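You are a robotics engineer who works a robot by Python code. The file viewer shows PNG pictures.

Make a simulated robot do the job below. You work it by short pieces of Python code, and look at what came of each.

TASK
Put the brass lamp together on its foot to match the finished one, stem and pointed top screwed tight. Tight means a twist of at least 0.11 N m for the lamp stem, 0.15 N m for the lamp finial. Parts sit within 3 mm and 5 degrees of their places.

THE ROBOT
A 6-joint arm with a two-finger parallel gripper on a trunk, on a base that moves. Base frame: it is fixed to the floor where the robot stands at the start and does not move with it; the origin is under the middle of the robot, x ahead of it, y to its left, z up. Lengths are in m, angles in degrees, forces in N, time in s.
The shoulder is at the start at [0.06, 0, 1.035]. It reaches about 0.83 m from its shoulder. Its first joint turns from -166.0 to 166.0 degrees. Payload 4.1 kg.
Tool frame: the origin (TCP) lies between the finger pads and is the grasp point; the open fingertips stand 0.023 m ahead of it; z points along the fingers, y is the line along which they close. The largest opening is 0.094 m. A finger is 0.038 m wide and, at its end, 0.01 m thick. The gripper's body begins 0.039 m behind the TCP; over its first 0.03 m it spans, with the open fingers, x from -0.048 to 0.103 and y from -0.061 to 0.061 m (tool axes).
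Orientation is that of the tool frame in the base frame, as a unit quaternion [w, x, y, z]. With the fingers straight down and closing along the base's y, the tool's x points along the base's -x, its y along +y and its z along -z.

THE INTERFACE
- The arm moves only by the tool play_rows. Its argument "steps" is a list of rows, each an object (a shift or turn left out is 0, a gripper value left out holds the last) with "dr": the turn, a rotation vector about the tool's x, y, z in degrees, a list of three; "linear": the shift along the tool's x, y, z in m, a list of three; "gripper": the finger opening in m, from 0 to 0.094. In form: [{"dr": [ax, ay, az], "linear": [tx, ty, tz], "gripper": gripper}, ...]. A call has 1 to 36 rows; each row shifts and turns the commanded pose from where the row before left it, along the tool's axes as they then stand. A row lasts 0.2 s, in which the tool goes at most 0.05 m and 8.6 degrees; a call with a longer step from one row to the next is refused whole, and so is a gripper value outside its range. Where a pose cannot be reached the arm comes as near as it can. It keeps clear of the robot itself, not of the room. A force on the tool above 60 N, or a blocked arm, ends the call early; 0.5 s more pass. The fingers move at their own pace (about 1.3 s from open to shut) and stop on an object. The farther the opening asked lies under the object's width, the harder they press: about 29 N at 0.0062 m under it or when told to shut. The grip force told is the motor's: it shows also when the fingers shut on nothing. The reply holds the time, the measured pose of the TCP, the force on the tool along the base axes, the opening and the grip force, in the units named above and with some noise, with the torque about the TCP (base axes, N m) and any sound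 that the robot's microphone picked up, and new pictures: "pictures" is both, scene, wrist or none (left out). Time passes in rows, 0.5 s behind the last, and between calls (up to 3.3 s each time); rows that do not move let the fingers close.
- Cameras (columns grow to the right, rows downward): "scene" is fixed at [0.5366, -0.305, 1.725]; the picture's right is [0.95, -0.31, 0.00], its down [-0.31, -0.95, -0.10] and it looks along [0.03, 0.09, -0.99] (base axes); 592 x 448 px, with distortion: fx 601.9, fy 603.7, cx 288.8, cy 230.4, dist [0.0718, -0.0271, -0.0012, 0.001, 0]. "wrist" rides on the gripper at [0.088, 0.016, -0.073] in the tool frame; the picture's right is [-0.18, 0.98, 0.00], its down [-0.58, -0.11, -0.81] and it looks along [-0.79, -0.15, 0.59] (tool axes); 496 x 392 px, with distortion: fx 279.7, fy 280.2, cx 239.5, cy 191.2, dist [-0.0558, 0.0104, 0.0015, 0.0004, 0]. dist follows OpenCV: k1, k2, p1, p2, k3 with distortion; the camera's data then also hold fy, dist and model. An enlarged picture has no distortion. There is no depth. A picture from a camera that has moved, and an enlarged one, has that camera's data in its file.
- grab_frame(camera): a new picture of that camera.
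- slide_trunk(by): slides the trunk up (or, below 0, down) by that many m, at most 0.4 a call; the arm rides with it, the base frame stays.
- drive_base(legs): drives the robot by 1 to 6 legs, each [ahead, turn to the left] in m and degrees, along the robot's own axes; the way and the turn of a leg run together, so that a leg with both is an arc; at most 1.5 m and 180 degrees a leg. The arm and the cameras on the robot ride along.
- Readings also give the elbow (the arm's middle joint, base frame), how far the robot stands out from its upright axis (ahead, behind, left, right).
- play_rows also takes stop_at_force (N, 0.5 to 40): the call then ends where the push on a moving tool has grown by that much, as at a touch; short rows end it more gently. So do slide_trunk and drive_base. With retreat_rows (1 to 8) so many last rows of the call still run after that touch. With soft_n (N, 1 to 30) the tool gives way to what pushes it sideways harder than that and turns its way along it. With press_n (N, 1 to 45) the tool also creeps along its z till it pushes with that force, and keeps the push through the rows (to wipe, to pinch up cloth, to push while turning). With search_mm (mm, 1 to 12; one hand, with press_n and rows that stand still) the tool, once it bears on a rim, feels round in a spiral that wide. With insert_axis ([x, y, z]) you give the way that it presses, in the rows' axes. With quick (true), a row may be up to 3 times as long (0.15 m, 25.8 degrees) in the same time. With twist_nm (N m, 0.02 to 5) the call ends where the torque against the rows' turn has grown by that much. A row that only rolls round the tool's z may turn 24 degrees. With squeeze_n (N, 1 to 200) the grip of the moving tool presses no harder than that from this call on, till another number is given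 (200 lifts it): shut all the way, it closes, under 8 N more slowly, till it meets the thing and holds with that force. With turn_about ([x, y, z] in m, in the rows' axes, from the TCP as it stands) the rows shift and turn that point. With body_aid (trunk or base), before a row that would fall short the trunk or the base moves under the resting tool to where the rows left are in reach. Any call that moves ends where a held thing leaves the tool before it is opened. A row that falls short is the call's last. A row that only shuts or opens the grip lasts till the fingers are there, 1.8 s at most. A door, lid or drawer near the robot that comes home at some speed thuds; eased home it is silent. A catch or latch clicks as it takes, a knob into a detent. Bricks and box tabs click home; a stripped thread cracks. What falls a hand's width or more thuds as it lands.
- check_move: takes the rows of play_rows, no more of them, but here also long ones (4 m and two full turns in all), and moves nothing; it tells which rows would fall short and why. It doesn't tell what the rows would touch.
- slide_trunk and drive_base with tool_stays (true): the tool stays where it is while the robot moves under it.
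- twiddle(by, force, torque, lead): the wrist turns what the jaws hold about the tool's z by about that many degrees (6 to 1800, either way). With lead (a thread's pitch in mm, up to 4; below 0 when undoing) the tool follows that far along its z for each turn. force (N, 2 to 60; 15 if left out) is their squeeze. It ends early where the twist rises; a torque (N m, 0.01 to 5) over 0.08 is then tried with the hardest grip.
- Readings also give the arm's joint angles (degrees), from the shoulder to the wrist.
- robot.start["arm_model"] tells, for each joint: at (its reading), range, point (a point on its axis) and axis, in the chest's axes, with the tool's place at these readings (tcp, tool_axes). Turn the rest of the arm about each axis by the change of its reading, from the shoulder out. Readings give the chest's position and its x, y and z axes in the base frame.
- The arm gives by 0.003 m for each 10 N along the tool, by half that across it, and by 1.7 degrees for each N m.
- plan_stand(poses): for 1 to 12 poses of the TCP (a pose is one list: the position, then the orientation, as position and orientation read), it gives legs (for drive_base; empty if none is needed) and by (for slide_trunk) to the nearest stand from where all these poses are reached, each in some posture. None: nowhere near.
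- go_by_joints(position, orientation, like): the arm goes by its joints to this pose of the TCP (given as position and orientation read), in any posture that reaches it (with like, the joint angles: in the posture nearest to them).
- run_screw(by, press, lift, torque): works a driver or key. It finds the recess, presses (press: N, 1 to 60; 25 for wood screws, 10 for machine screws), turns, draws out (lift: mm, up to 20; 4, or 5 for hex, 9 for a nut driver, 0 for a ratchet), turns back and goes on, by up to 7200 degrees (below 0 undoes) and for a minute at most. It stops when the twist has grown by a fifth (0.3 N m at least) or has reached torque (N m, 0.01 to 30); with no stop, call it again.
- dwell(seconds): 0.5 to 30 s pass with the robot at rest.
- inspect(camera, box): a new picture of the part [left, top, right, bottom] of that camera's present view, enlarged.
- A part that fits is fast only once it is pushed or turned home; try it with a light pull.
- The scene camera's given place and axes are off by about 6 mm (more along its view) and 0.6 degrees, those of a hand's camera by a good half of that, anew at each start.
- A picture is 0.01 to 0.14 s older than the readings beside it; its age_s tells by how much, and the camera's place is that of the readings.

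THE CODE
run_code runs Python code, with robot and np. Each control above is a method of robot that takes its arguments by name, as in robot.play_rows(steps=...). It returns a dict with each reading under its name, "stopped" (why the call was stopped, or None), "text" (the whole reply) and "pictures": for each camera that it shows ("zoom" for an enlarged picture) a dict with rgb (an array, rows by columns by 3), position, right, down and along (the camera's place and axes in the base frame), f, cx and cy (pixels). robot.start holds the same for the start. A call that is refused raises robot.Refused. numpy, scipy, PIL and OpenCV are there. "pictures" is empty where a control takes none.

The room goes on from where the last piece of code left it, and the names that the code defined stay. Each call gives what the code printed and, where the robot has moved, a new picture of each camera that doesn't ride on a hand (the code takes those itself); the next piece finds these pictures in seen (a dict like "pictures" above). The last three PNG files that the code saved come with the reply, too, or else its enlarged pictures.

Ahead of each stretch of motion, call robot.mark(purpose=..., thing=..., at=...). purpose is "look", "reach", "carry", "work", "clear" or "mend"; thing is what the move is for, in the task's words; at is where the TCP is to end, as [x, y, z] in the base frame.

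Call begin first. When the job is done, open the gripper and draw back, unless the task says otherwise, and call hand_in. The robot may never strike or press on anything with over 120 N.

Request:
begin()

```text
The code runs in /workdir/runs/start0.
clock: 0.0
position: [0.3125, -0.294, 1.1112]
orientation: [0.001, 0.001, 1.0, 0.0]
wrist_force: [0.4, 0.1, 0.6]
ft_torque: [0.0, -0.03, 0.03]
width: 0.0941
grasp_force: 0.1
joint angles: [49.4, 3.4, 0.0, 102.3, 0.0, 74.4, -49.5]
elbow: [0.0955, -0.0393, 1.3439]
trunk travel left (down, up): [-0.465, 0.125]
robot x, y, heading: [-0.0017, 0.0004, -0.0]
stands out: [0.365, 0.255, 0.268, 0.356]
chest position: [-0.0001, 0.001, 1.0348]
chest axes: [[1.0, 0.0, 0.0], [0.0, 1.0, 0.0], [0.0, 0.0, 1.0]]
at 0 s; pictures: scene
```

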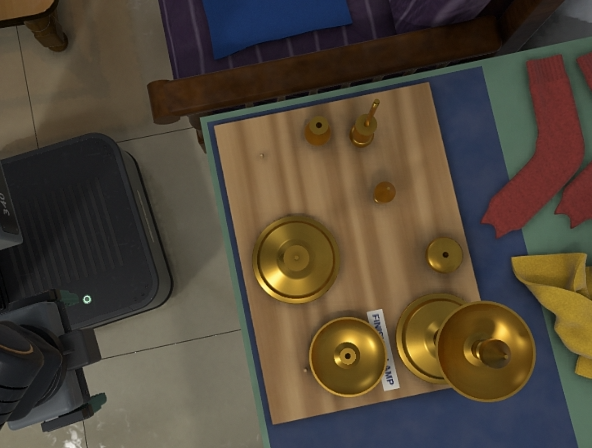

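```python
from PIL import Image
print(robot.start.keys())
print(robot.start['text'])
print(robot.start['arm_model'])
for k,v in robot.start['pictures'].items():
    print(k,{a:b for a,b in v.items() if a!='rgb'})
r=robot.inspect(camera='scene',box=[200,60,560,430])
print(r['text'])
print({a:b for a,b in r['pictures']['zoom'].items() if a!='rgb'}, r['pictures']['zoom']['rgb'].shape)
Image.fromarray(r['pictures']['zoom']['rgb']).save('a.png')
r=robot.grab_frame(camera='wrist')
print(r['text'])
print({a:b for a,b in r['pictures']['wrist'].items() if a!='rgb'})
Image.fromarray(r['pictures']['wrist']['rgb']).save('b.png')
```

```text
dict_keys(['stopped', 'text', 'clock', 'position', 'orientation', 'wrist_force', 'ft_torque', 'width', 'grasp_force', 'joint angles', 'elbow', 'trunk travel left (down, up)', 'robot x, y, heading', 'stands out', 'chest position', 'chest axes', 'pictures', 'arm_model'])
clock: 0.0
position: [0.3125, -0.294, 1.1112]
orientation: [0.001, 0.001, 1.0, 0.0]
wrist_force: [0.4, 0.1, 0.6]
ft_torque: [0.0, -0.03, 0.03]
width: 0.0941
grasp_force: 0.1
joint angles: [49.4, 3.4, 0.0, 102.3, 0.0, 74.4, -49.5]
elbow: [0.0955, -0.0393, 1.3439]
trunk travel left (down, up): [-0.465, 0.125]
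robot x, y, heading: [-0.0017, 0.0004, -0.0]
stands out: [0.365, 0.255, 0.268, 0.356]
chest position: [-0.0001, 0.001, 1.0348]
chest axes: [[1.0, 0.0, 0.0], [0.0, 1.0, 0.0], [0.0, 0.0, 1.0]]
{'at': [49.45, 3.35, 0.0, 102.3, 0.0, 74.36, -49.45], 'range': [[-164.0, 164.0], [-84.0, 118.0], [0.0, 0.0], [2.0, 147.0], [-164.0, 164.0], [-115.0, 115.0], [-172.0, 172.0]], 'point': [[0.06, 0.0, -0.1608], [0.06, 0.0, 0.0001], [0.0636, -0.0042, 0.0936], [0.0954, -0.0413, 0.3096], [0.1692, -0.1276, 0.3154], [0.3126, -0.2952, 0.2536], [0.3126, -0.2952, 0.1836]], 'axis': [[0.0, 0.0, -1.0], [0.7598, 0.6502, 0.0], [0.0, 0.0, 0.0], [0.7598, 0.6502, 0.0], [0.626, -0.7316, -0.2698], [0.7598, 0.6502, -0.0001], [-0.0001, 0.0001, -1.0]], 'slides': [False, False, False, False, False, False, False], 'tcp': [0.3126, -0.2952, 0.0766], 'tool_axes': [[-1.0, -0.0001, 0.0001], [-0.0001, 1.0, 0.0001], [-0.0001, 0.0001, -1.0]]}
scene {'position': array([ 0.5366, -0.305 ,  1.725 ]), 'right': array([ 0.9509, -0.3096,  0.    ]), 'down': array([-0.308 , -0.9462, -0.0994]), 'along': array([ 0.0308,  0.0945, -0.995 ]), 'f': 601.9, 'cx': 288.8, 'cy': 230.4, 'fy': 603.7, 'dist': array([ 0.0718, -0.0271, -0.0012,  0.001 ,  0.    ]), 'model': 'radial', 'age_s': 0.038}
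wrist {'position': array([ 0.2235, -0.2785,  1.1844]), 'right': array([ 1.841e-01,  9.829e-01, -5.000e-04]), 'down': array([ 0.5812, -0.1084,  0.8065]), 'along': array([ 0.7927, -0.1488, -0.5912]), 'f': 279.7, 'cx': 239.5, 'cy': 191.2, 'fy': 280.2, 'dist': array([-0.0558,  0.0104,  0.0015,  0.0004,  0.    ]), 'model': 'radial', 'age_s': 0.045}
1.23 times; it has an f, cx and cy of its own
{'position': array([ 0.5366, -0.305 ,  1.725 ]), 'right': array([ 0.9509, -0.3096,  0.    ]), 'down': array([-0.308 , -0.9462, -0.0994]), 'along': array([ 0.0308,  0.0945, -0.995 ]), 'f': 740.4, 'cx': 223.5, 'cy': 207.3, 'age_s': 0.038} (450, 592, 3)
taken
{'position': array([ 0.2235, -0.2785,  1.1844]), 'right': array([ 1.841e-01,  9.829e-01, -5.000e-04]), 'down': array([ 0.5812, -0.1084,  0.8065]), 'along': array([ 0.7927, -0.1488, -0.5912]), 'f': 279.7, 'cx': 239.5, 'cy': 191.2, 'fy': 280.2, 'dist': array([-0.0558,  0.0104,  0.0015,  0.0004,  0.    ]), 'model': 'radial', 'age_s': 0.045}
at 0 s; pictures: a.png, b.png
```

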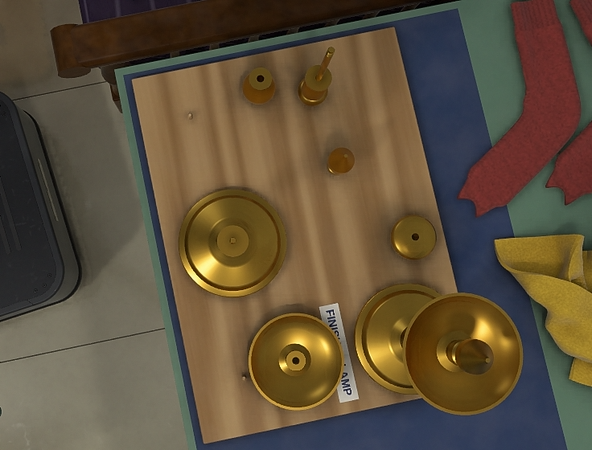

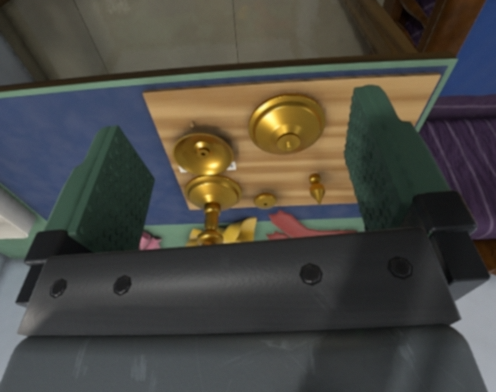

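```python
def zoom(cam,box,name=None):
    r=robot.inspect(camera=cam,box=box)
    p=r['pictures']['zoom']
    if name: Image.fromarray(p['rgb']).save(name)
    print(r['text'],p['rgb'].shape,p['f'],p['cx'],p['cy'])
    return p
z1=zoom('scene',[290,85,410,175],'a.png')
z2=zoom('scene',[360,170,490,285],'b.png')
z3=zoom('scene',[385,280,545,410],'c.png')
```

```text
4.95 times; it has an f, cx and cy of its own (450, 592, 3) 2981.0 -5.7 718.6
3.94 times; it has an f, cx and cy of its own (450, 592, 3) 2369.8 -236.7 236.3
3.49 times; it has an f, cx and cy of its own (450, 592, 3) 2103.4 -312.7 -171.3
at 0 s; pictures: a.png, b.png, c.png
```

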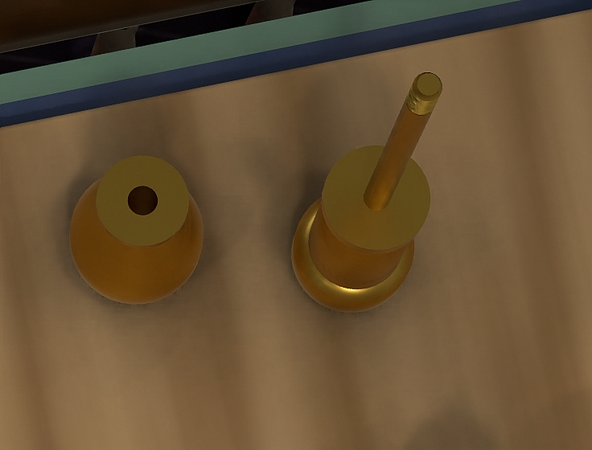

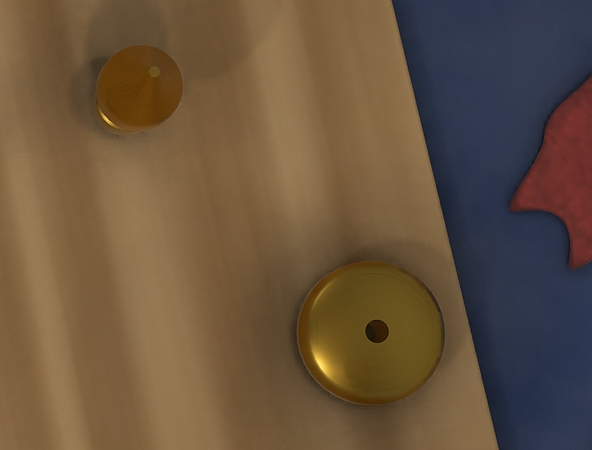

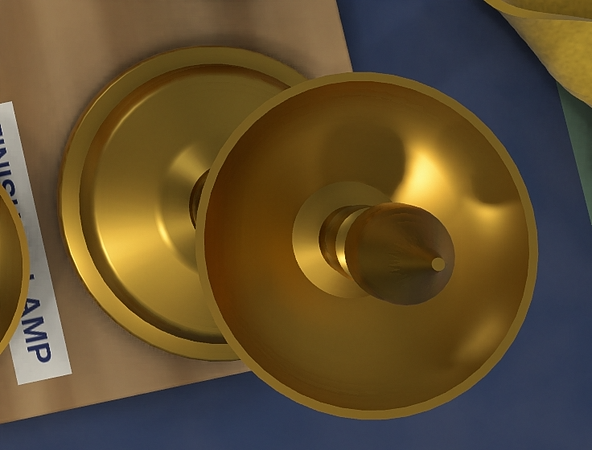

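```python
z4=zoom('scene',[235,205,360,310],'a.png')
z5=zoom('scene',[290,305,410,405],'b.png')
w1=zoom('wrist',[160,100,350,250],'c.png')
```

```text
4.30 times; it has an f, cx and cy of its own (450, 592, 3) 2590.9 258.6 108.8
4.54 times; it has an f, cx and cy of its own (450, 592, 3) 2735.5 19.1 -337.0
2.56 times; it has an f, cx and cy of its own (388, 496, 3) 715.2 207.4 236.5
at 0 s; pictures: a.png, b.png, c.png
```

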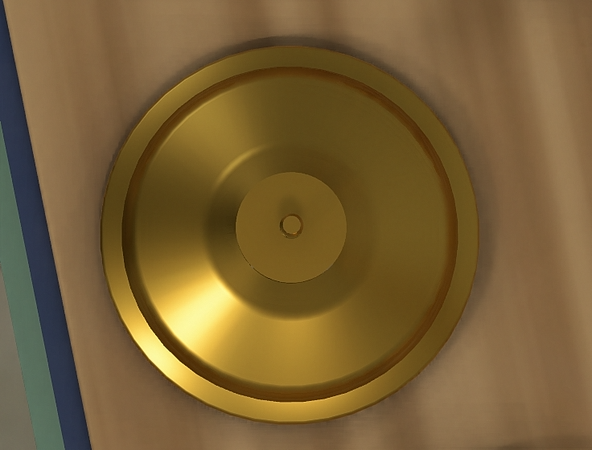

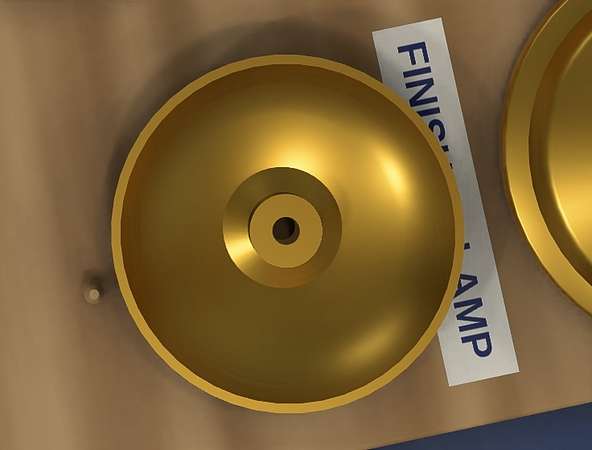

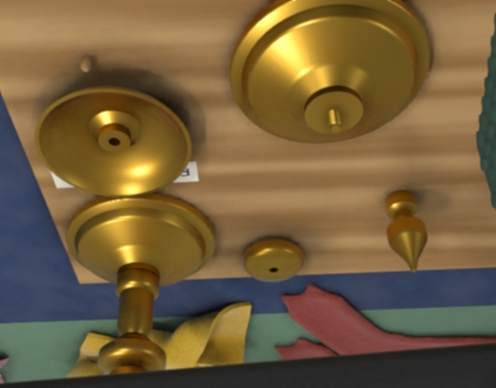

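```python
import cv2
from scipy.spatial.transform import Rotation as Rot
def saverot(p,name,s=2):
    im=Image.fromarray(p['rgb']).rotate(180)
    im=im.resize((im.width*s,im.height*s),Image.LANCZOS); im.save(name)
w2=zoom('wrist',[170,165,270,250]); saverot(w2,'a.png')
w3=zoom('wrist',[240,85,340,165]); saverot(w3,'b.png')
w4=zoom('wrist',[245,160,345,235]); saverot(w4,'c.png')
```

```text
4.55 times; it has an f, cx and cy of its own (388, 496, 3) 1271.9 337.2 119.4
4.75 times; it has an f, cx and cy of its own (388, 496, 3) 1329.4 4.0 512.4
4.92 times; it has an f, cx and cy of its own (388, 496, 3) 1375.4 -27.4 162.9
at 0 s; pictures: a.png, b.png, c.png
```

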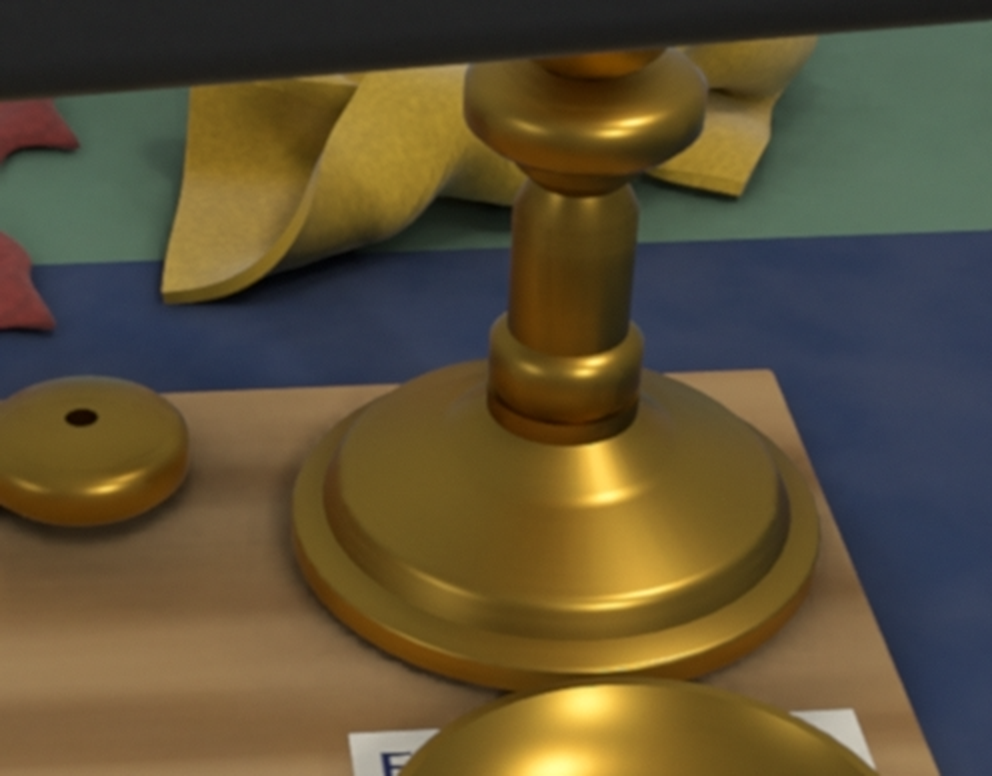

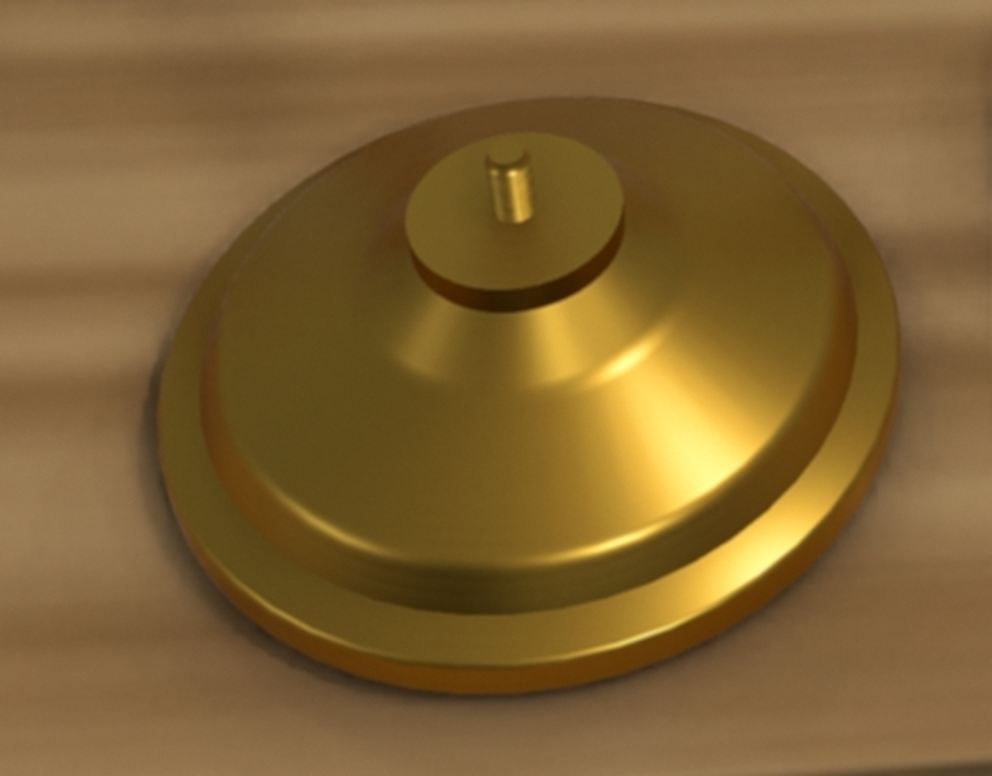

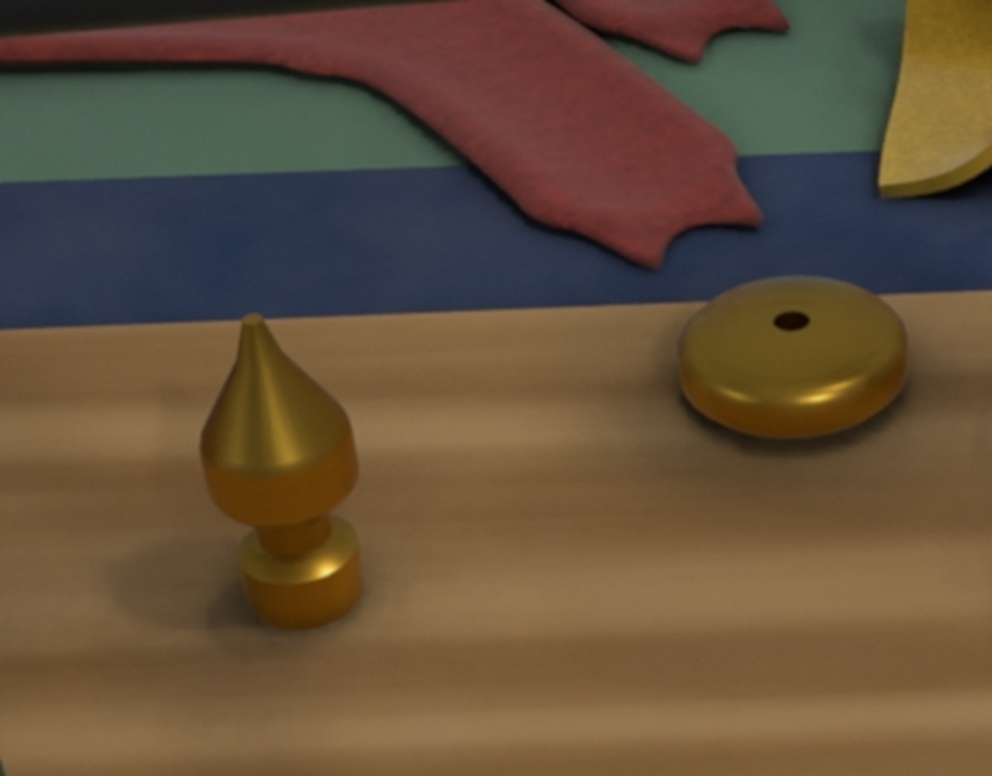

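```python
def ray(p,u,v):
    if 'dist' in p and p.get('dist') is not None:
        K=np.array([[p['f'],0,p['cx']],[0,p['fy'],p['cy']],[0,0,1]])
        x,y=cv2.undistortPoints(np.array([[[u,v]]],float),K,np.array(p['dist']))[0,0]
    else:
        x=(u-p['cx'])/p['f']; y=(v-p['cy'])/p['f']
    d=x*np.array(p['right'])+y*np.array(p['down'])+np.array(p['along'])
    return np.array(p['position'],float),d/np.linalg.norm(d)
def proj(p,X):
    X=np.atleast_2d(X)-np.array(p['position'])
    c=np.stack([X@p['right'],X@p['down'],X@p['along']],1)
    x=c[:,0]/c[:,2]; y=c[:,1]/c[:,2]
    if 'dist' in p and p.get('dist') is not None:
        k1,k2,p1,p2,k3=p['dist']; r2=x*x+y*y; g=1+k1*r2+k2*r2*r2
        xd=x*g+2*p1*x*y+p2*(r2+2*x*x); yd=y*g+p1*(r2+2*y*y)+2*p2*x*y
        return np.stack([p['f']*xd+p['cx'],p['fy']*yd+p['cy']],1)
    return np.stack([p['f']*x+p['cx'],p['f']*y+p['cy']],1)
def tri(*rays):
    A=np.zeros((3,3));b=np.zeros(3)
    for o,d in rays:
        M=np.eye(3)-np.outer(d,d);A+=M;b+=M@o
    X=np.linalg.solve(A,b)
    return X,[float(np.linalg.norm(np.cross(X-o,d))) for o,d in rays]
def onz(p,u,v,z):
    o,d=ray(p,u,v); return o+d*(z-o[2])/d[2]
def ur(u,v,s=2,W=496,H=388):
    # from rotated/enlarged picture back to raw pixel
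    return W-1-((u+0.5)/s-0.5),H-1-((v+0.5)/s-0.5)
np.set_printoptions(precision=4,suppress=True)
print('stud top',tri(ray(z4,291.5,224),ray(w3,*ur(507,157))))
print('foot top',tri(ray(z4,291,227),ray(w3,*ur(515,211))))
print('finial tip',tri(ray(z2,154,71.5),ray(w4,*ur(252,319))))
print('disc hole',tri(ray(z2,377,331),ray(w4,*ur(791,320))))
print('bowl hole',tri(ray(z5,285.5,230.5),ray(w1,114,141.5)))
print('peg',tri(ray(z5,93,294),ray(w1,86,67)))
S=robot.start['pictures']['scene'];W0=robot.start['pictures']['wrist']
print('board corner',tri(ray(S,214.5,125),ray(W0,441,74)))
print('board corner',tri(ray(S,273,424),ray(W0,143,92)))
```

```text
stud top (array([ 0.562 , -0.2606,  0.8559]), [0.002175635714819479, 0.0021756357148195646])
foot top (array([ 0.5619, -0.2608,  0.8427]), [0.0023072896461364114, 0.002307289646136507])
finial tip (array([ 0.7169, -0.208 ,  0.8717]), [0.0026617344924233857, 0.0026617344924233905])
disc hole (array([ 0.7772, -0.3233,  0.8181]), [0.0030697995555669893, 0.0030697995555669677])
bowl hole (array([ 0.5907, -0.4209,  0.8132]), [0.0026681656032043356, 0.00266816560320452])
peg (array([ 0.5243, -0.4214,  0.8065]), [0.002874239347527769, 0.002874239347527581])
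board corner (array([ 0.5043, -0.0195,  0.7944]), [0.002780525737129778, 0.0027805257371297976])
board corner (array([ 0.4539, -0.4834,  0.792 ]), [0.0026958396259797214, 0.0026958396259798684])
at 0 s; pictures: none, as the robot has not moved
```

```python
def zline(p,u,v,xy):
    o,d=ray(p,u,v); t=((np.array(xy)-o[:2])@d[:2])/(d[:2]@d[:2]); X=o+t*d; return X
for z in (0.80,0.805,0.81):
    b=onz(z1,352,251,z); print('stem base',b,'flange',zline(z1,377,198,b[:2]),'top',zline(z1,428,85,b[:2]))
for z in (0.805,0.81):
    b=onz(z1,136.5,237,z); print('vase',b,zline(z1,142.5,200.5,b[:2]))
b=onz(z3,215,203,0.80);print('fin foot',b,'rim',zline(z3,367,245.5,b[:2]),'tip',zline(z3,438,264,b[:2]))
print(onz(w2,*ur(556,517),0.80))
for nm,(u,v) in dict(foottop=(564,385),neck=(577,180),disc=(586,105)).items():
    print(nm,zline(w2,*ur(u,v),b[:2]))
z6=zoom('scene',[335,90,395,155],'a.png')
z7=zoom('scene',[0,270,180,448],'b.png')
z8=zoom('scene',[235,100,335,175],'c.png')
```

```text
stem base [ 0.7191 -0.1107  0.8   ] flange [ 0.7191 -0.1107  0.8616] top [ 0.7188 -0.1104  0.9687]
stem base [ 0.7181 -0.1117  0.805 ] flange [ 0.7181 -0.1118  0.8662] top [ 0.7178 -0.1115  0.9727]
stem base [ 0.7171 -0.1128  0.81  ] flange [ 0.7172 -0.1128  0.8709] top [ 0.7168 -0.1125  0.9768]
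vase [ 0.6549 -0.0864  0.805 ] [ 0.6548 -0.0863  0.8471]
vase [ 0.6543 -0.0876  0.81  ] [ 0.6541 -0.0875  0.8519]
fin foot [ 0.7326 -0.4434  0.8   ] rim [ 0.7335 -0.4422  1.004 ] tip [ 0.734  -0.4414  1.0709]
[ 0.7356 -0.4376  0.8   ]
foottop [ 0.7346 -0.437   0.8412]
neck [ 0.7346 -0.4368  0.8984]
disc [ 0.7344 -0.4376  0.9179]
7.00 times; it has an f, cx and cy of its own (450, 592, 3) 4212.3 -235.1 974.2
2.56 times; it has an f, cx and cy of its own (450, 592, 3) 1541.9 766.9 -100.3
5.93 times; it has an f, cx and cy of its own (450, 592, 3) 3568.9 318.3 772.5
at 0 s; pictures: a.png, b.png, c.png
```

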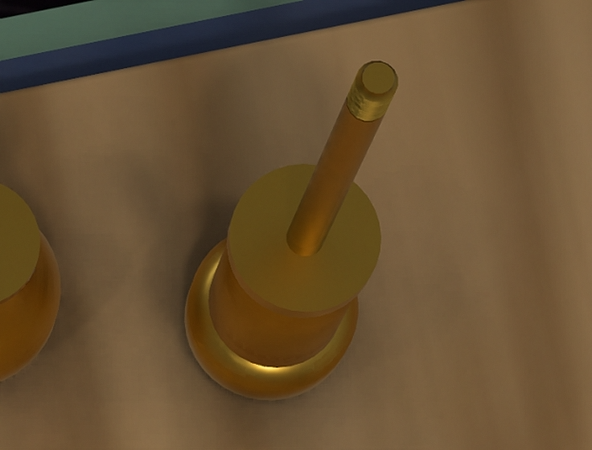

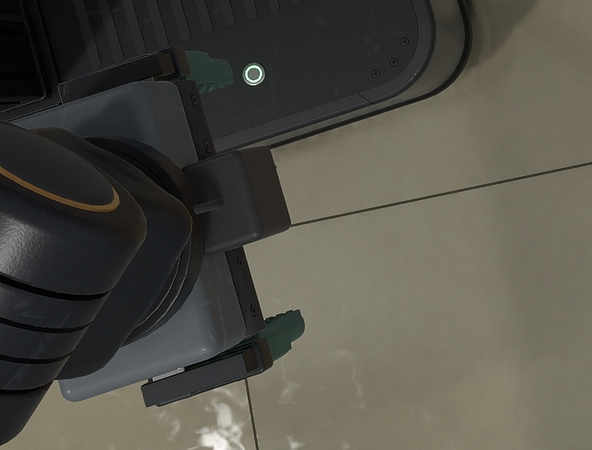

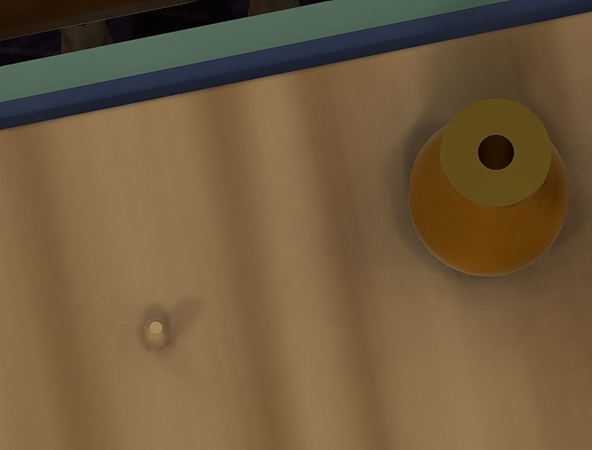

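```python
def q2R(q): return Rot.from_quat([q[1],q[2],q[3],q[0]]).as_matrix()
def R2q(R):
    q=Rot.from_matrix(R).as_quat(); return [float(q[3]),float(q[0]),float(q[1]),float(q[2])]
Rdown=np.array([[-1,0,0],[0,1,0],[0,0,-1.]])
def ori(yaw=0,tilt=0):
    # tilt>0: world-up leans toward tool +x (camera on top)
    return Rot.from_euler('z',yaw,degrees=True).as_matrix()@Rdown@Rot.from_euler('y',tilt,degrees=True).as_matrix()
print(ori(0,30).T@np.array([0,0,1]))
P=[[0.718,-0.112,0.95]+R2q(ori()),[0.562,-0.26,1.03]+R2q(ori()),[0.777,-0.323,0.82]+R2q(ori(115,30)),[0.562,-0.26,1.06]+R2q(ori(115,30)),[0.654,-0.087,0.83]+R2q(ori()),[0.59,-0.42,0.83]+R2q(ori()),[0.59,-0.40,1.06]+R2q(ori()),[0.717,-0.208,0.85]+R2q(ori()),[0.562,-0.26,1.09]+R2q(ori())]
print(robot.plan_stand(poses=P)['text'])
z9=zoom('scene',[90,60,260,200],'a.png')
z10=zoom('scene',[60,120,290,350],'b.png')
for z in (0,0.1,0.2,0.3): print(z,onz(S,172,285,z),onz(S,137,160,z),onz(S,155,290,z),onz(S,120,150,z))
for z in (0,0.3,0.5,0.7): print(z,onz(S,153,122,z),onz(S,203,150,z))
print(onz(S,201,118,0.78),onz(S,270,447,0.78))
```

```text
[ 0.5    0.    -0.866]
legs: [[0.0, -45.0], [0.2121, 0.0], [0.0, 45.0]]
by: 0.0
3.25 times; it has an f, cx and cy of its own (450, 592, 3) 1954.2 663.0 547.8
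1.97 times; it has an f, cx and cy of its own (450, 592, 3) 1185.3 518.1 216.0
0 [ 0.2255 -0.1864  0.    ] [0.2346 0.1895 0.    ] [ 0.1757 -0.1849  0.    ] [0.1965 0.2325 0.    ]
0.1 [ 0.2435 -0.1933  0.1   ] [0.2521 0.1608 0.1   ] [ 0.1966 -0.1919  0.1   ] [0.2163 0.2013 0.1   ]
0.2 [ 0.2615 -0.2001  0.2   ] [0.2696 0.1321 0.2   ] [ 0.2175 -0.1988  0.2   ] [0.236  0.1701 0.2   ]
0.3 [ 0.2796 -0.207   0.3   ] [0.2871 0.1035 0.3   ] [ 0.2384 -0.2058  0.3   ] [0.2557 0.139  0.3   ]
0 [0.3113 0.2825 0.    ] [0.425  0.1591 0.    ]
0.3 [0.3505 0.1803 0.3   ] [0.4444 0.0784 0.3   ]
0.5 [0.3766 0.1122 0.5   ] [0.4573 0.0246 0.5   ]
0.7 [0.4027 0.0441 0.7   ] [ 0.4703 -0.0292  0.7   ]
[ 0.4879 -0.0003  0.78  ] [ 0.4371 -0.5186  0.78  ]
at 0 s; pictures: scene, a.png, b.png
```

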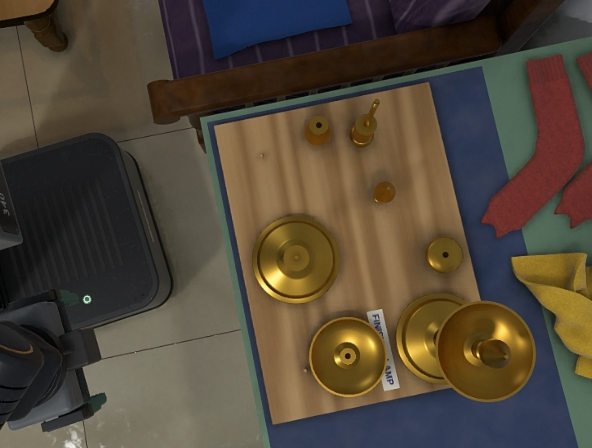

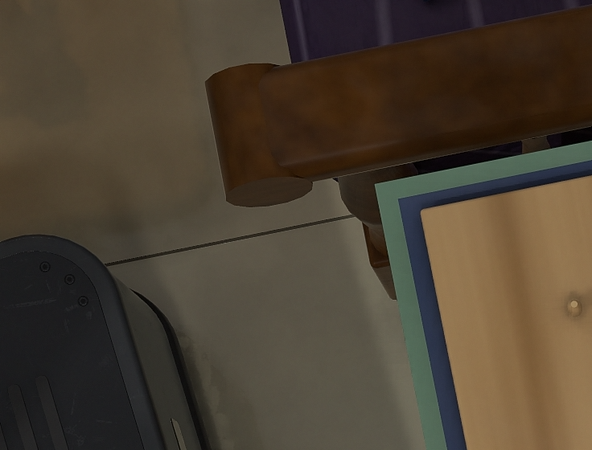

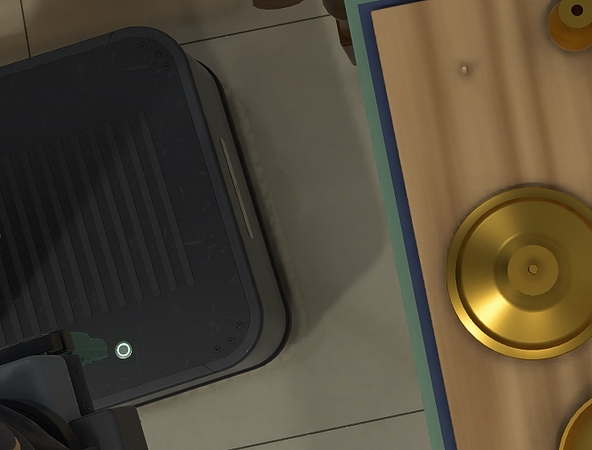

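```python
from scipy.optimize import least_squares
AM=robot.start['arm_model']
def fk(q,pts=False):
    R=np.eye(3);t=np.zeros(3);P=[]
    for i in range(7):
        a=np.array(AM['axis'][i]);p=np.array(AM['point'][i])
        P.append(R@p+t)
        if np.linalg.norm(a)<0.5: continue
        Ri=Rot.from_rotvec(a/np.linalg.norm(a)*np.radians(q[i]-AM['at'][i])).as_matrix()
        t=t+R@(p-Ri@p);R=R@Ri
    out=(R@np.array(AM['tcp'])+t,R@np.array(AM['tool_axes']).T)
    return out+(np.array(P),) if pts else out
idx=[0,1,3,4,5,6]
lo=np.array([AM['range'][i][0] for i in idx]);hi=np.array([AM['range'][i][1] for i in idx])
def ik(pos,R,chest,head=0,q0=None):
    H=Rot.from_euler('z',head,degrees=True).as_matrix()
    p=H.T@(np.array(pos)-chest);Rt=H.T@R
    q0=np.array(AM['at'] if q0 is None else q0,float)
    def f(x):
        q=np.zeros(7);q[idx]=x;a,b=fk(q)
        return np.r_[a-p,0.2*Rot.from_matrix(b@Rt.T).as_rotvec()]
    s=least_squares(f,np.clip(q0[idx],lo+1e-3,hi-1e-3),bounds=(lo,hi),xtol=1e-12,ftol=1e-12,gtol=1e-12)
    q=np.zeros(7);q[idx]=s.x
    return np.round(q,1),round(float(np.linalg.norm(s.fun)),4)
for ch,hd in (([0.13,0,1.035],0),([0.13,-0.02,1.035],-17)):
    print(ch)
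    for p in P: print(p[:3],*ik(p[:3],q2R(p[3:]),np.array(ch),hd))
```

```text
[0.13, 0, 1.035]
[0.718, -0.112, 0.95] [ 12.   39.3   0.   78.9   0.   61.9 -12. ] 0.0
[0.562, -0.26, 1.03] [ 35.   18.7   0.   96.8   0.   64.5 -34.9] 0.0
[0.777, -0.323, 0.82] [  23.8   66.     0.    57.5  -32.6   37.7 -116. ] 0.0
[0.562, -0.26, 1.06] [  28.3    5.6    0.   112.9  -27.7   40.1 -125.2] 0.0
[0.654, -0.087, 0.83] [ 10.6  41.1   0.  100.   -0.   38.9 -10.6] 0.0
[0.59, -0.42, 0.83] [ 46.4  57.8   0.   67.3   0.   54.9 -46.4] 0.0
[0.59, -0.4, 1.06] [ 45.   39.7   0.   59.    0.   81.3 -45. ] 0.0
[0.717, -0.208, 0.85] [ 21.5  53.1   0.   72.4   0.   54.4 -21.5] 0.0
[0.562, -0.26, 1.09] [ 35.   15.9   0.   90.2   0.   73.9 -34.9] 0.0
[0.13, -0.02, 1.035]
[0.718, -0.112, 0.95] [-9.  38.5  0.  80.1  0.  61.4 -8. ] 0.0
[0.562, -0.26, 1.03] [ 13.7  15.5   0.  101.2   0.   63.3 -30.7] 0.0
[0.777, -0.323, 0.82] [   3.4   63.5    0.    62.6  -35.6   37.1 -109.8] 0.0
[0.562, -0.26, 1.06] [   5.9    3.2    0.   115.7  -30.1   41.9 -118.6] 0.0
[0.654, -0.087, 0.83] [-10.9  40.7   0.  100.8  -0.   38.5  -6. ] 0.0
[0.59, -0.42, 0.83] [ 26.5  53.3   0.   76.1   0.   50.6 -43.5] 0.0
[0.59, -0.4, 1.06] [ 25.   34.1   0.   68.2   0.   77.7 -42. ] 0.0
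[0.717, -0.208, 0.85] [  0.8  51.3   0.   75.9   0.   52.8 -17.8] 0.0
[0.562, -0.26, 1.09] [ 13.7  12.5   0.   94.6   0.   72.8 -30.7] 0.0
at 0 s; pictures: none, as the robot has not moved
```

```python
import time,pickle
def hires(cam,box,s=4):
    base=robot.start['pictures'][cam]
    H,W=base['rgb'].shape[:2]
    tw,th=W/s*0.9,H/s*0.9
    l,t,r_,b=box
    nx=max(1,int(np.ceil((r_-l)/tw)));ny=max(1,int(np.ceil((b-t)/th)))
    f=base['f']*s;cx=(base['cx']-l)*s;cy=(base['cy']-t)*s
    Wo,Ho=int((r_-l)*s),int((b-t)*s)
    acc=np.zeros((Ho,Wo,3),np.float32);wt=np.zeros((Ho,Wo),np.float32);ps=[]
    for j in range(ny):
        for i in range(nx):
            mx=l+(i+0.5)*(r_-l)/nx;my=t+(j+0.5)*(b-t)/ny
            bx=[max(0,mx-W/s/2),max(0,my-H/s/2),min(W,mx+W/s/2),min(H,my+H/s/2)]
            p=robot.inspect(camera=cam,box=[int(round(x)) for x in bx])['pictures']['zoom'];ps.append(p)
            k=f/p['f'];M=np.array([[k,0,cx-k*p['cx']],[0,k,cy-k*p['cy']]])
            h,w=p['rgb'].shape[:2]
            m=np.minimum.outer(np.minimum(np.arange(h),np.arange(h)[::-1]),np.minimum(np.arange(w),np.arange(w)[::-1])).astype(np.float32)
            mw=cv2.warpAffine(m,M,(Wo,Ho))
            acc+=cv2.warpAffine(p['rgb'].astype(np.float32),M,(Wo,Ho),flags=cv2.INTER_CUBIC,borderMode=cv2.BORDER_REPLICATE)*mw[...,None];wt+=mw
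    out=dict(rgb=np.clip(acc/np.maximum(wt,1e-6)[...,None],0,255).astype(np.uint8),f=f,cx=cx,cy=cy,cam=cam)
    for k in ('position','right','down','along'): out[k]=np.mean([p[k] for p in ps],0)
    out['sd']=np.std([p['position'] for p in ps],0)
    return out
def flip(p):
    q=dict(p);q['rgb']=np.ascontiguousarray(p['rgb'][::-1,::-1]);h,w=p['rgb'].shape[:2]
    q['cx']=w-1-p['cx'];q['cy']=h-1-p['cy'];q['right']=-p['right'];q['down']=-p['down'];q['flipped']=True
    return q
def save(p,n): Image.fromarray(p['rgb']).save(n)
t=time.time()
V={}
V['s0']=hires('scene',[195,70,545,435],4);print(time.time()-t)
V['w0']=flip(hires('wrist',[130,60,460,250],4));print(time.time()-t,V['w0']['sd'])
save(V['s0'],'a.png');save(V['w0'],'b.png')
```

```text
7.9501893520355225
12.09180760383606 [0. 0. 0.]
at 0 s; pictures: a.png, b.png
```

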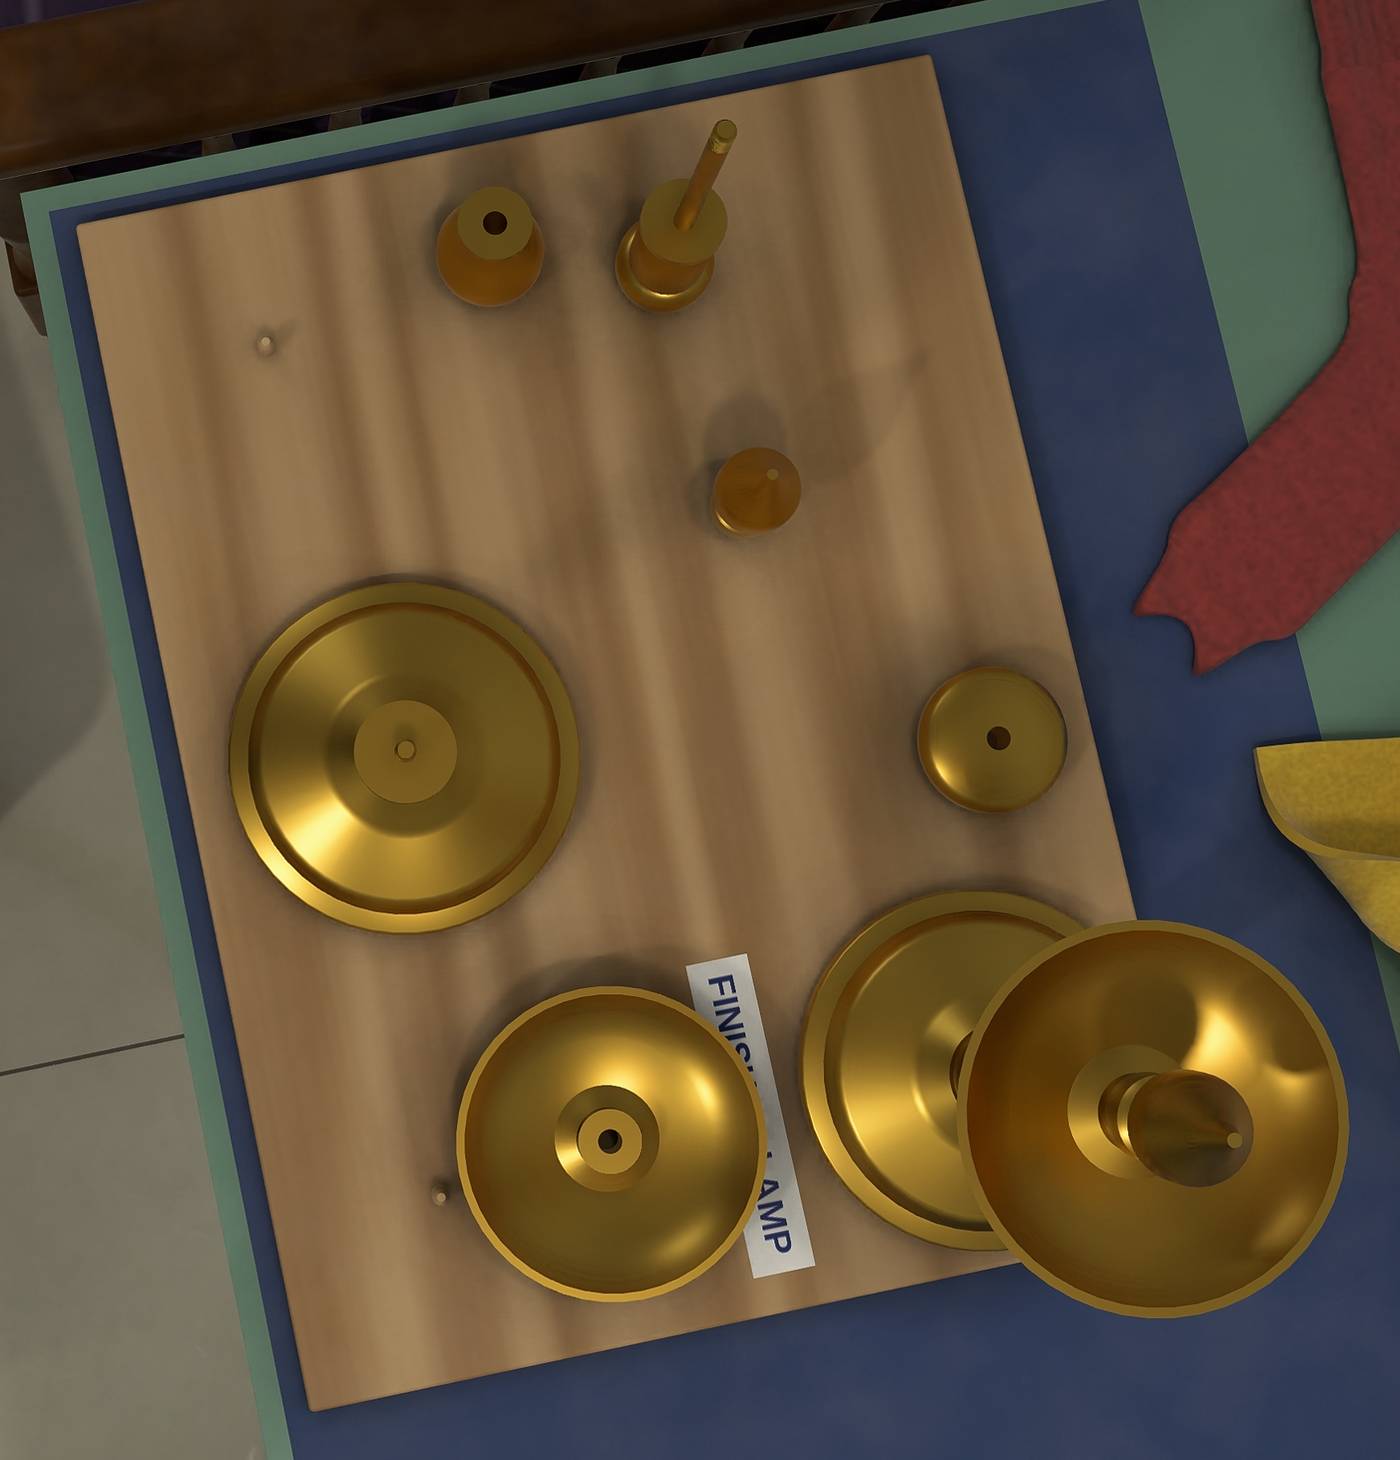

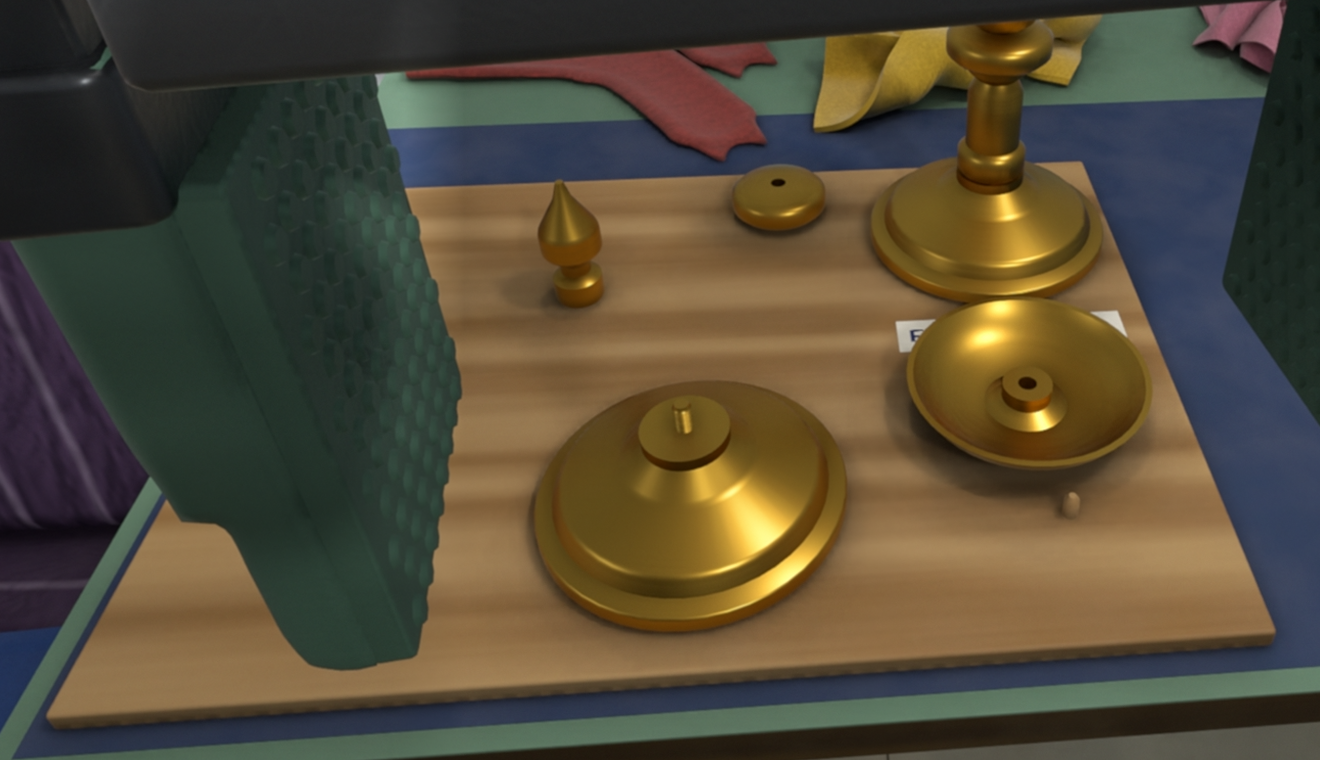

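```python
V['w0']['tcp']=np.array(robot.start['position']);V['w0']['q']=robot.start['orientation']
robot.mark(purpose='reach',thing='lamp stem',at=[0.718,-0.112,0.95])
last=robot.drive_base(legs=[[0.13,0]])
print(last['text'])
def wshot(name,box=[60,10,460,255],s=4):
    p=flip(hires('wrist',box,s));p['tcp']=np.array(last['position']);p['q']=last['orientation'];V[name]=p;return p
save(wshot('w1'),'a.png')
```

```text
clock: 1.3
position: [0.4429, -0.2962, 1.1114]
orientation: [0.001, 0.002, 1.0, 0.0]
wrist_force: [-0.5, -0.7, 0.9]
ft_torque: [0.0, -0.02, 0.02]
width: 0.0941
grasp_force: 0.0
joint angles: [49.4, 3.4, 0.0, 102.3, 0.0, 74.4, -49.4]
elbow: [0.2261, -0.0428, 1.3444]
trunk travel left (down, up): [-0.465, 0.125]
robot x, y, heading: [0.1331, 0.0025, -0.2]
stands out: [0.365, 0.255, 0.268, 0.356]
chest position: [0.1302, 0.0001, 1.035]
chest axes: [[1.0, -0.0016, 0.0004], [0.0016, 1.0, 0.0], [-0.0004, 0.0, 1.0]]
at 1 s; pictures: scene, a.png
```

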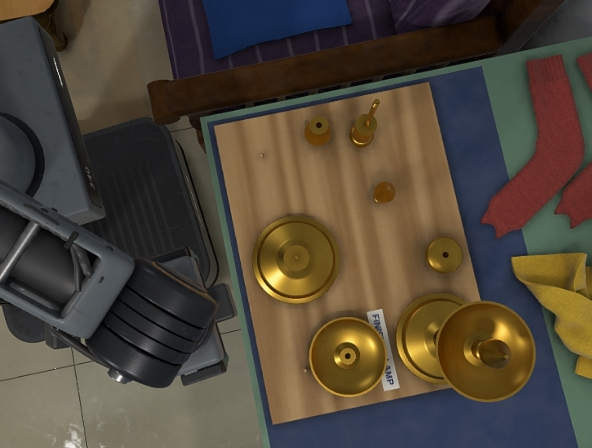

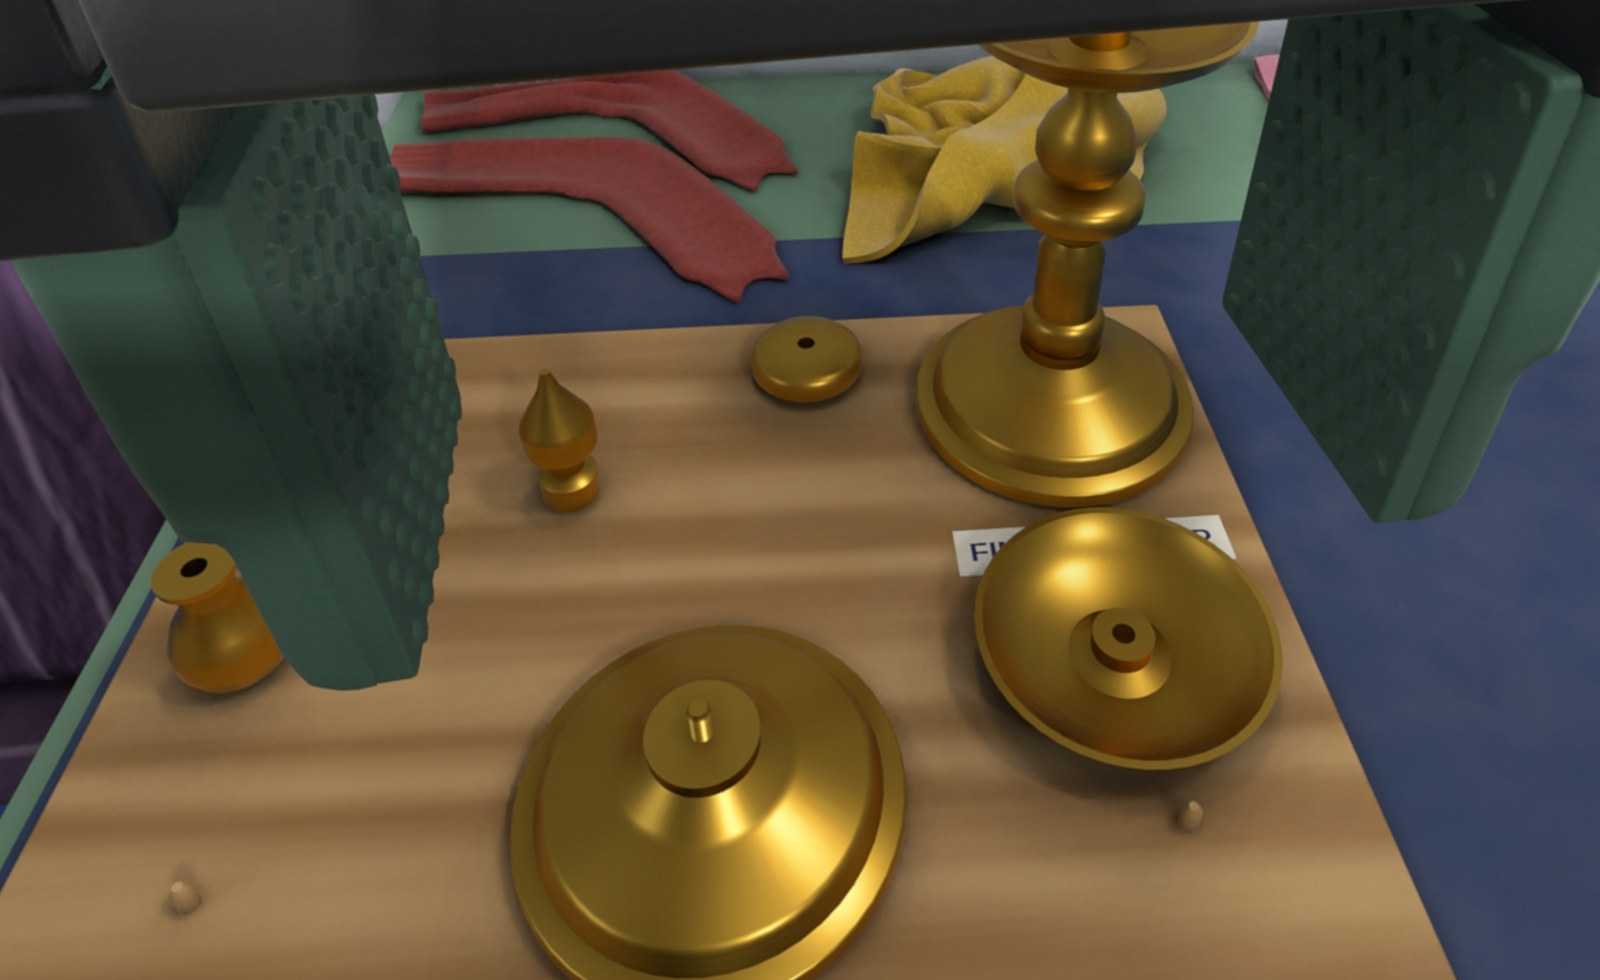

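```python
from PIL import ImageDraw
F={
's0':dict(stud=(405,749),fintip=(772,474),dischole=(999,738),bowlhole=(609.5,1141),vasehole=(495,222.5),peg1=(265,342),peg2=(440.5,1197),cNL=(77,226),cNR=(310,1412),cFL=(931,55),lab1=(686,965),lab2=(746,954),lab3=(815,1265),sock1=(1199,676),sock2=(1134,611),rodtop=(726,130)),
'w0':dict(stud=(681.5,404),fintip=(559,182),dischole=(778,182.5),bowlhole=(1027.5,382.5),peg2=(1072,496),cNL=(48,717),cNR=(1275,631),cFR=(1082,162),lab1=(899,352),lab2=(896,322),lab3=(1118,311),sock1=(723,160),sock2=(766,142)),
'w1':dict(stud=(698,708),fintip=(544.5,372),dischole=(806,342.5),bowlhole=(1123.5,633),vasehole=(194,567.5),peg1=(177,886),peg2=(1194,806),cFR=(1157,305),lab1=(960,575),lab2=(953,531),lab3=(1219,516),sock1=(739,302),sock2=(788,277)),
}
def sheet(p,pts,name,h=20,s=6,cols=6):
    n=len(pts);rows=(n+cols-1)//cols
    out=Image.new('RGB',(cols*2*h*s,rows*2*h*s));d=ImageDraw.Draw(out)
    for i,(k,(u,v)) in enumerate(pts.items()):
        M=np.array([[s,0,h*s-s*u],[0,s,h*s-s*v]],float)
        c=cv2.warpAffine(p['rgb'],M,(2*h*s,2*h*s),flags=cv2.INTER_CUBIC)
        c=np.clip(c.astype(float)*min(2.5,235/max(1,np.percentile(c,99.5))),0,255).astype(np.uint8)
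        x0,y0=(i%cols)*2*h*s,(i//cols)*2*h*s
        out.paste(Image.fromarray(c),(x0,y0));cx,cy=x0+h*s,y0+h*s
        d.line([cx-6,cy,cx+6,cy],fill=(0,255,255));d.line([cx,cy-6,cx,cy+6],fill=(0,255,255));d.text((x0+3,y0+3),k,fill=(255,255,255))
    out.save(name)
sheet(V['s0'],F['s0'],'a.png');sheet(V['w0'],F['w0'],'b.png');sheet(V['w1'],F['w1'],'c.png')
```

```text
at 1 s; pictures: a.png, b.png, c.png
```

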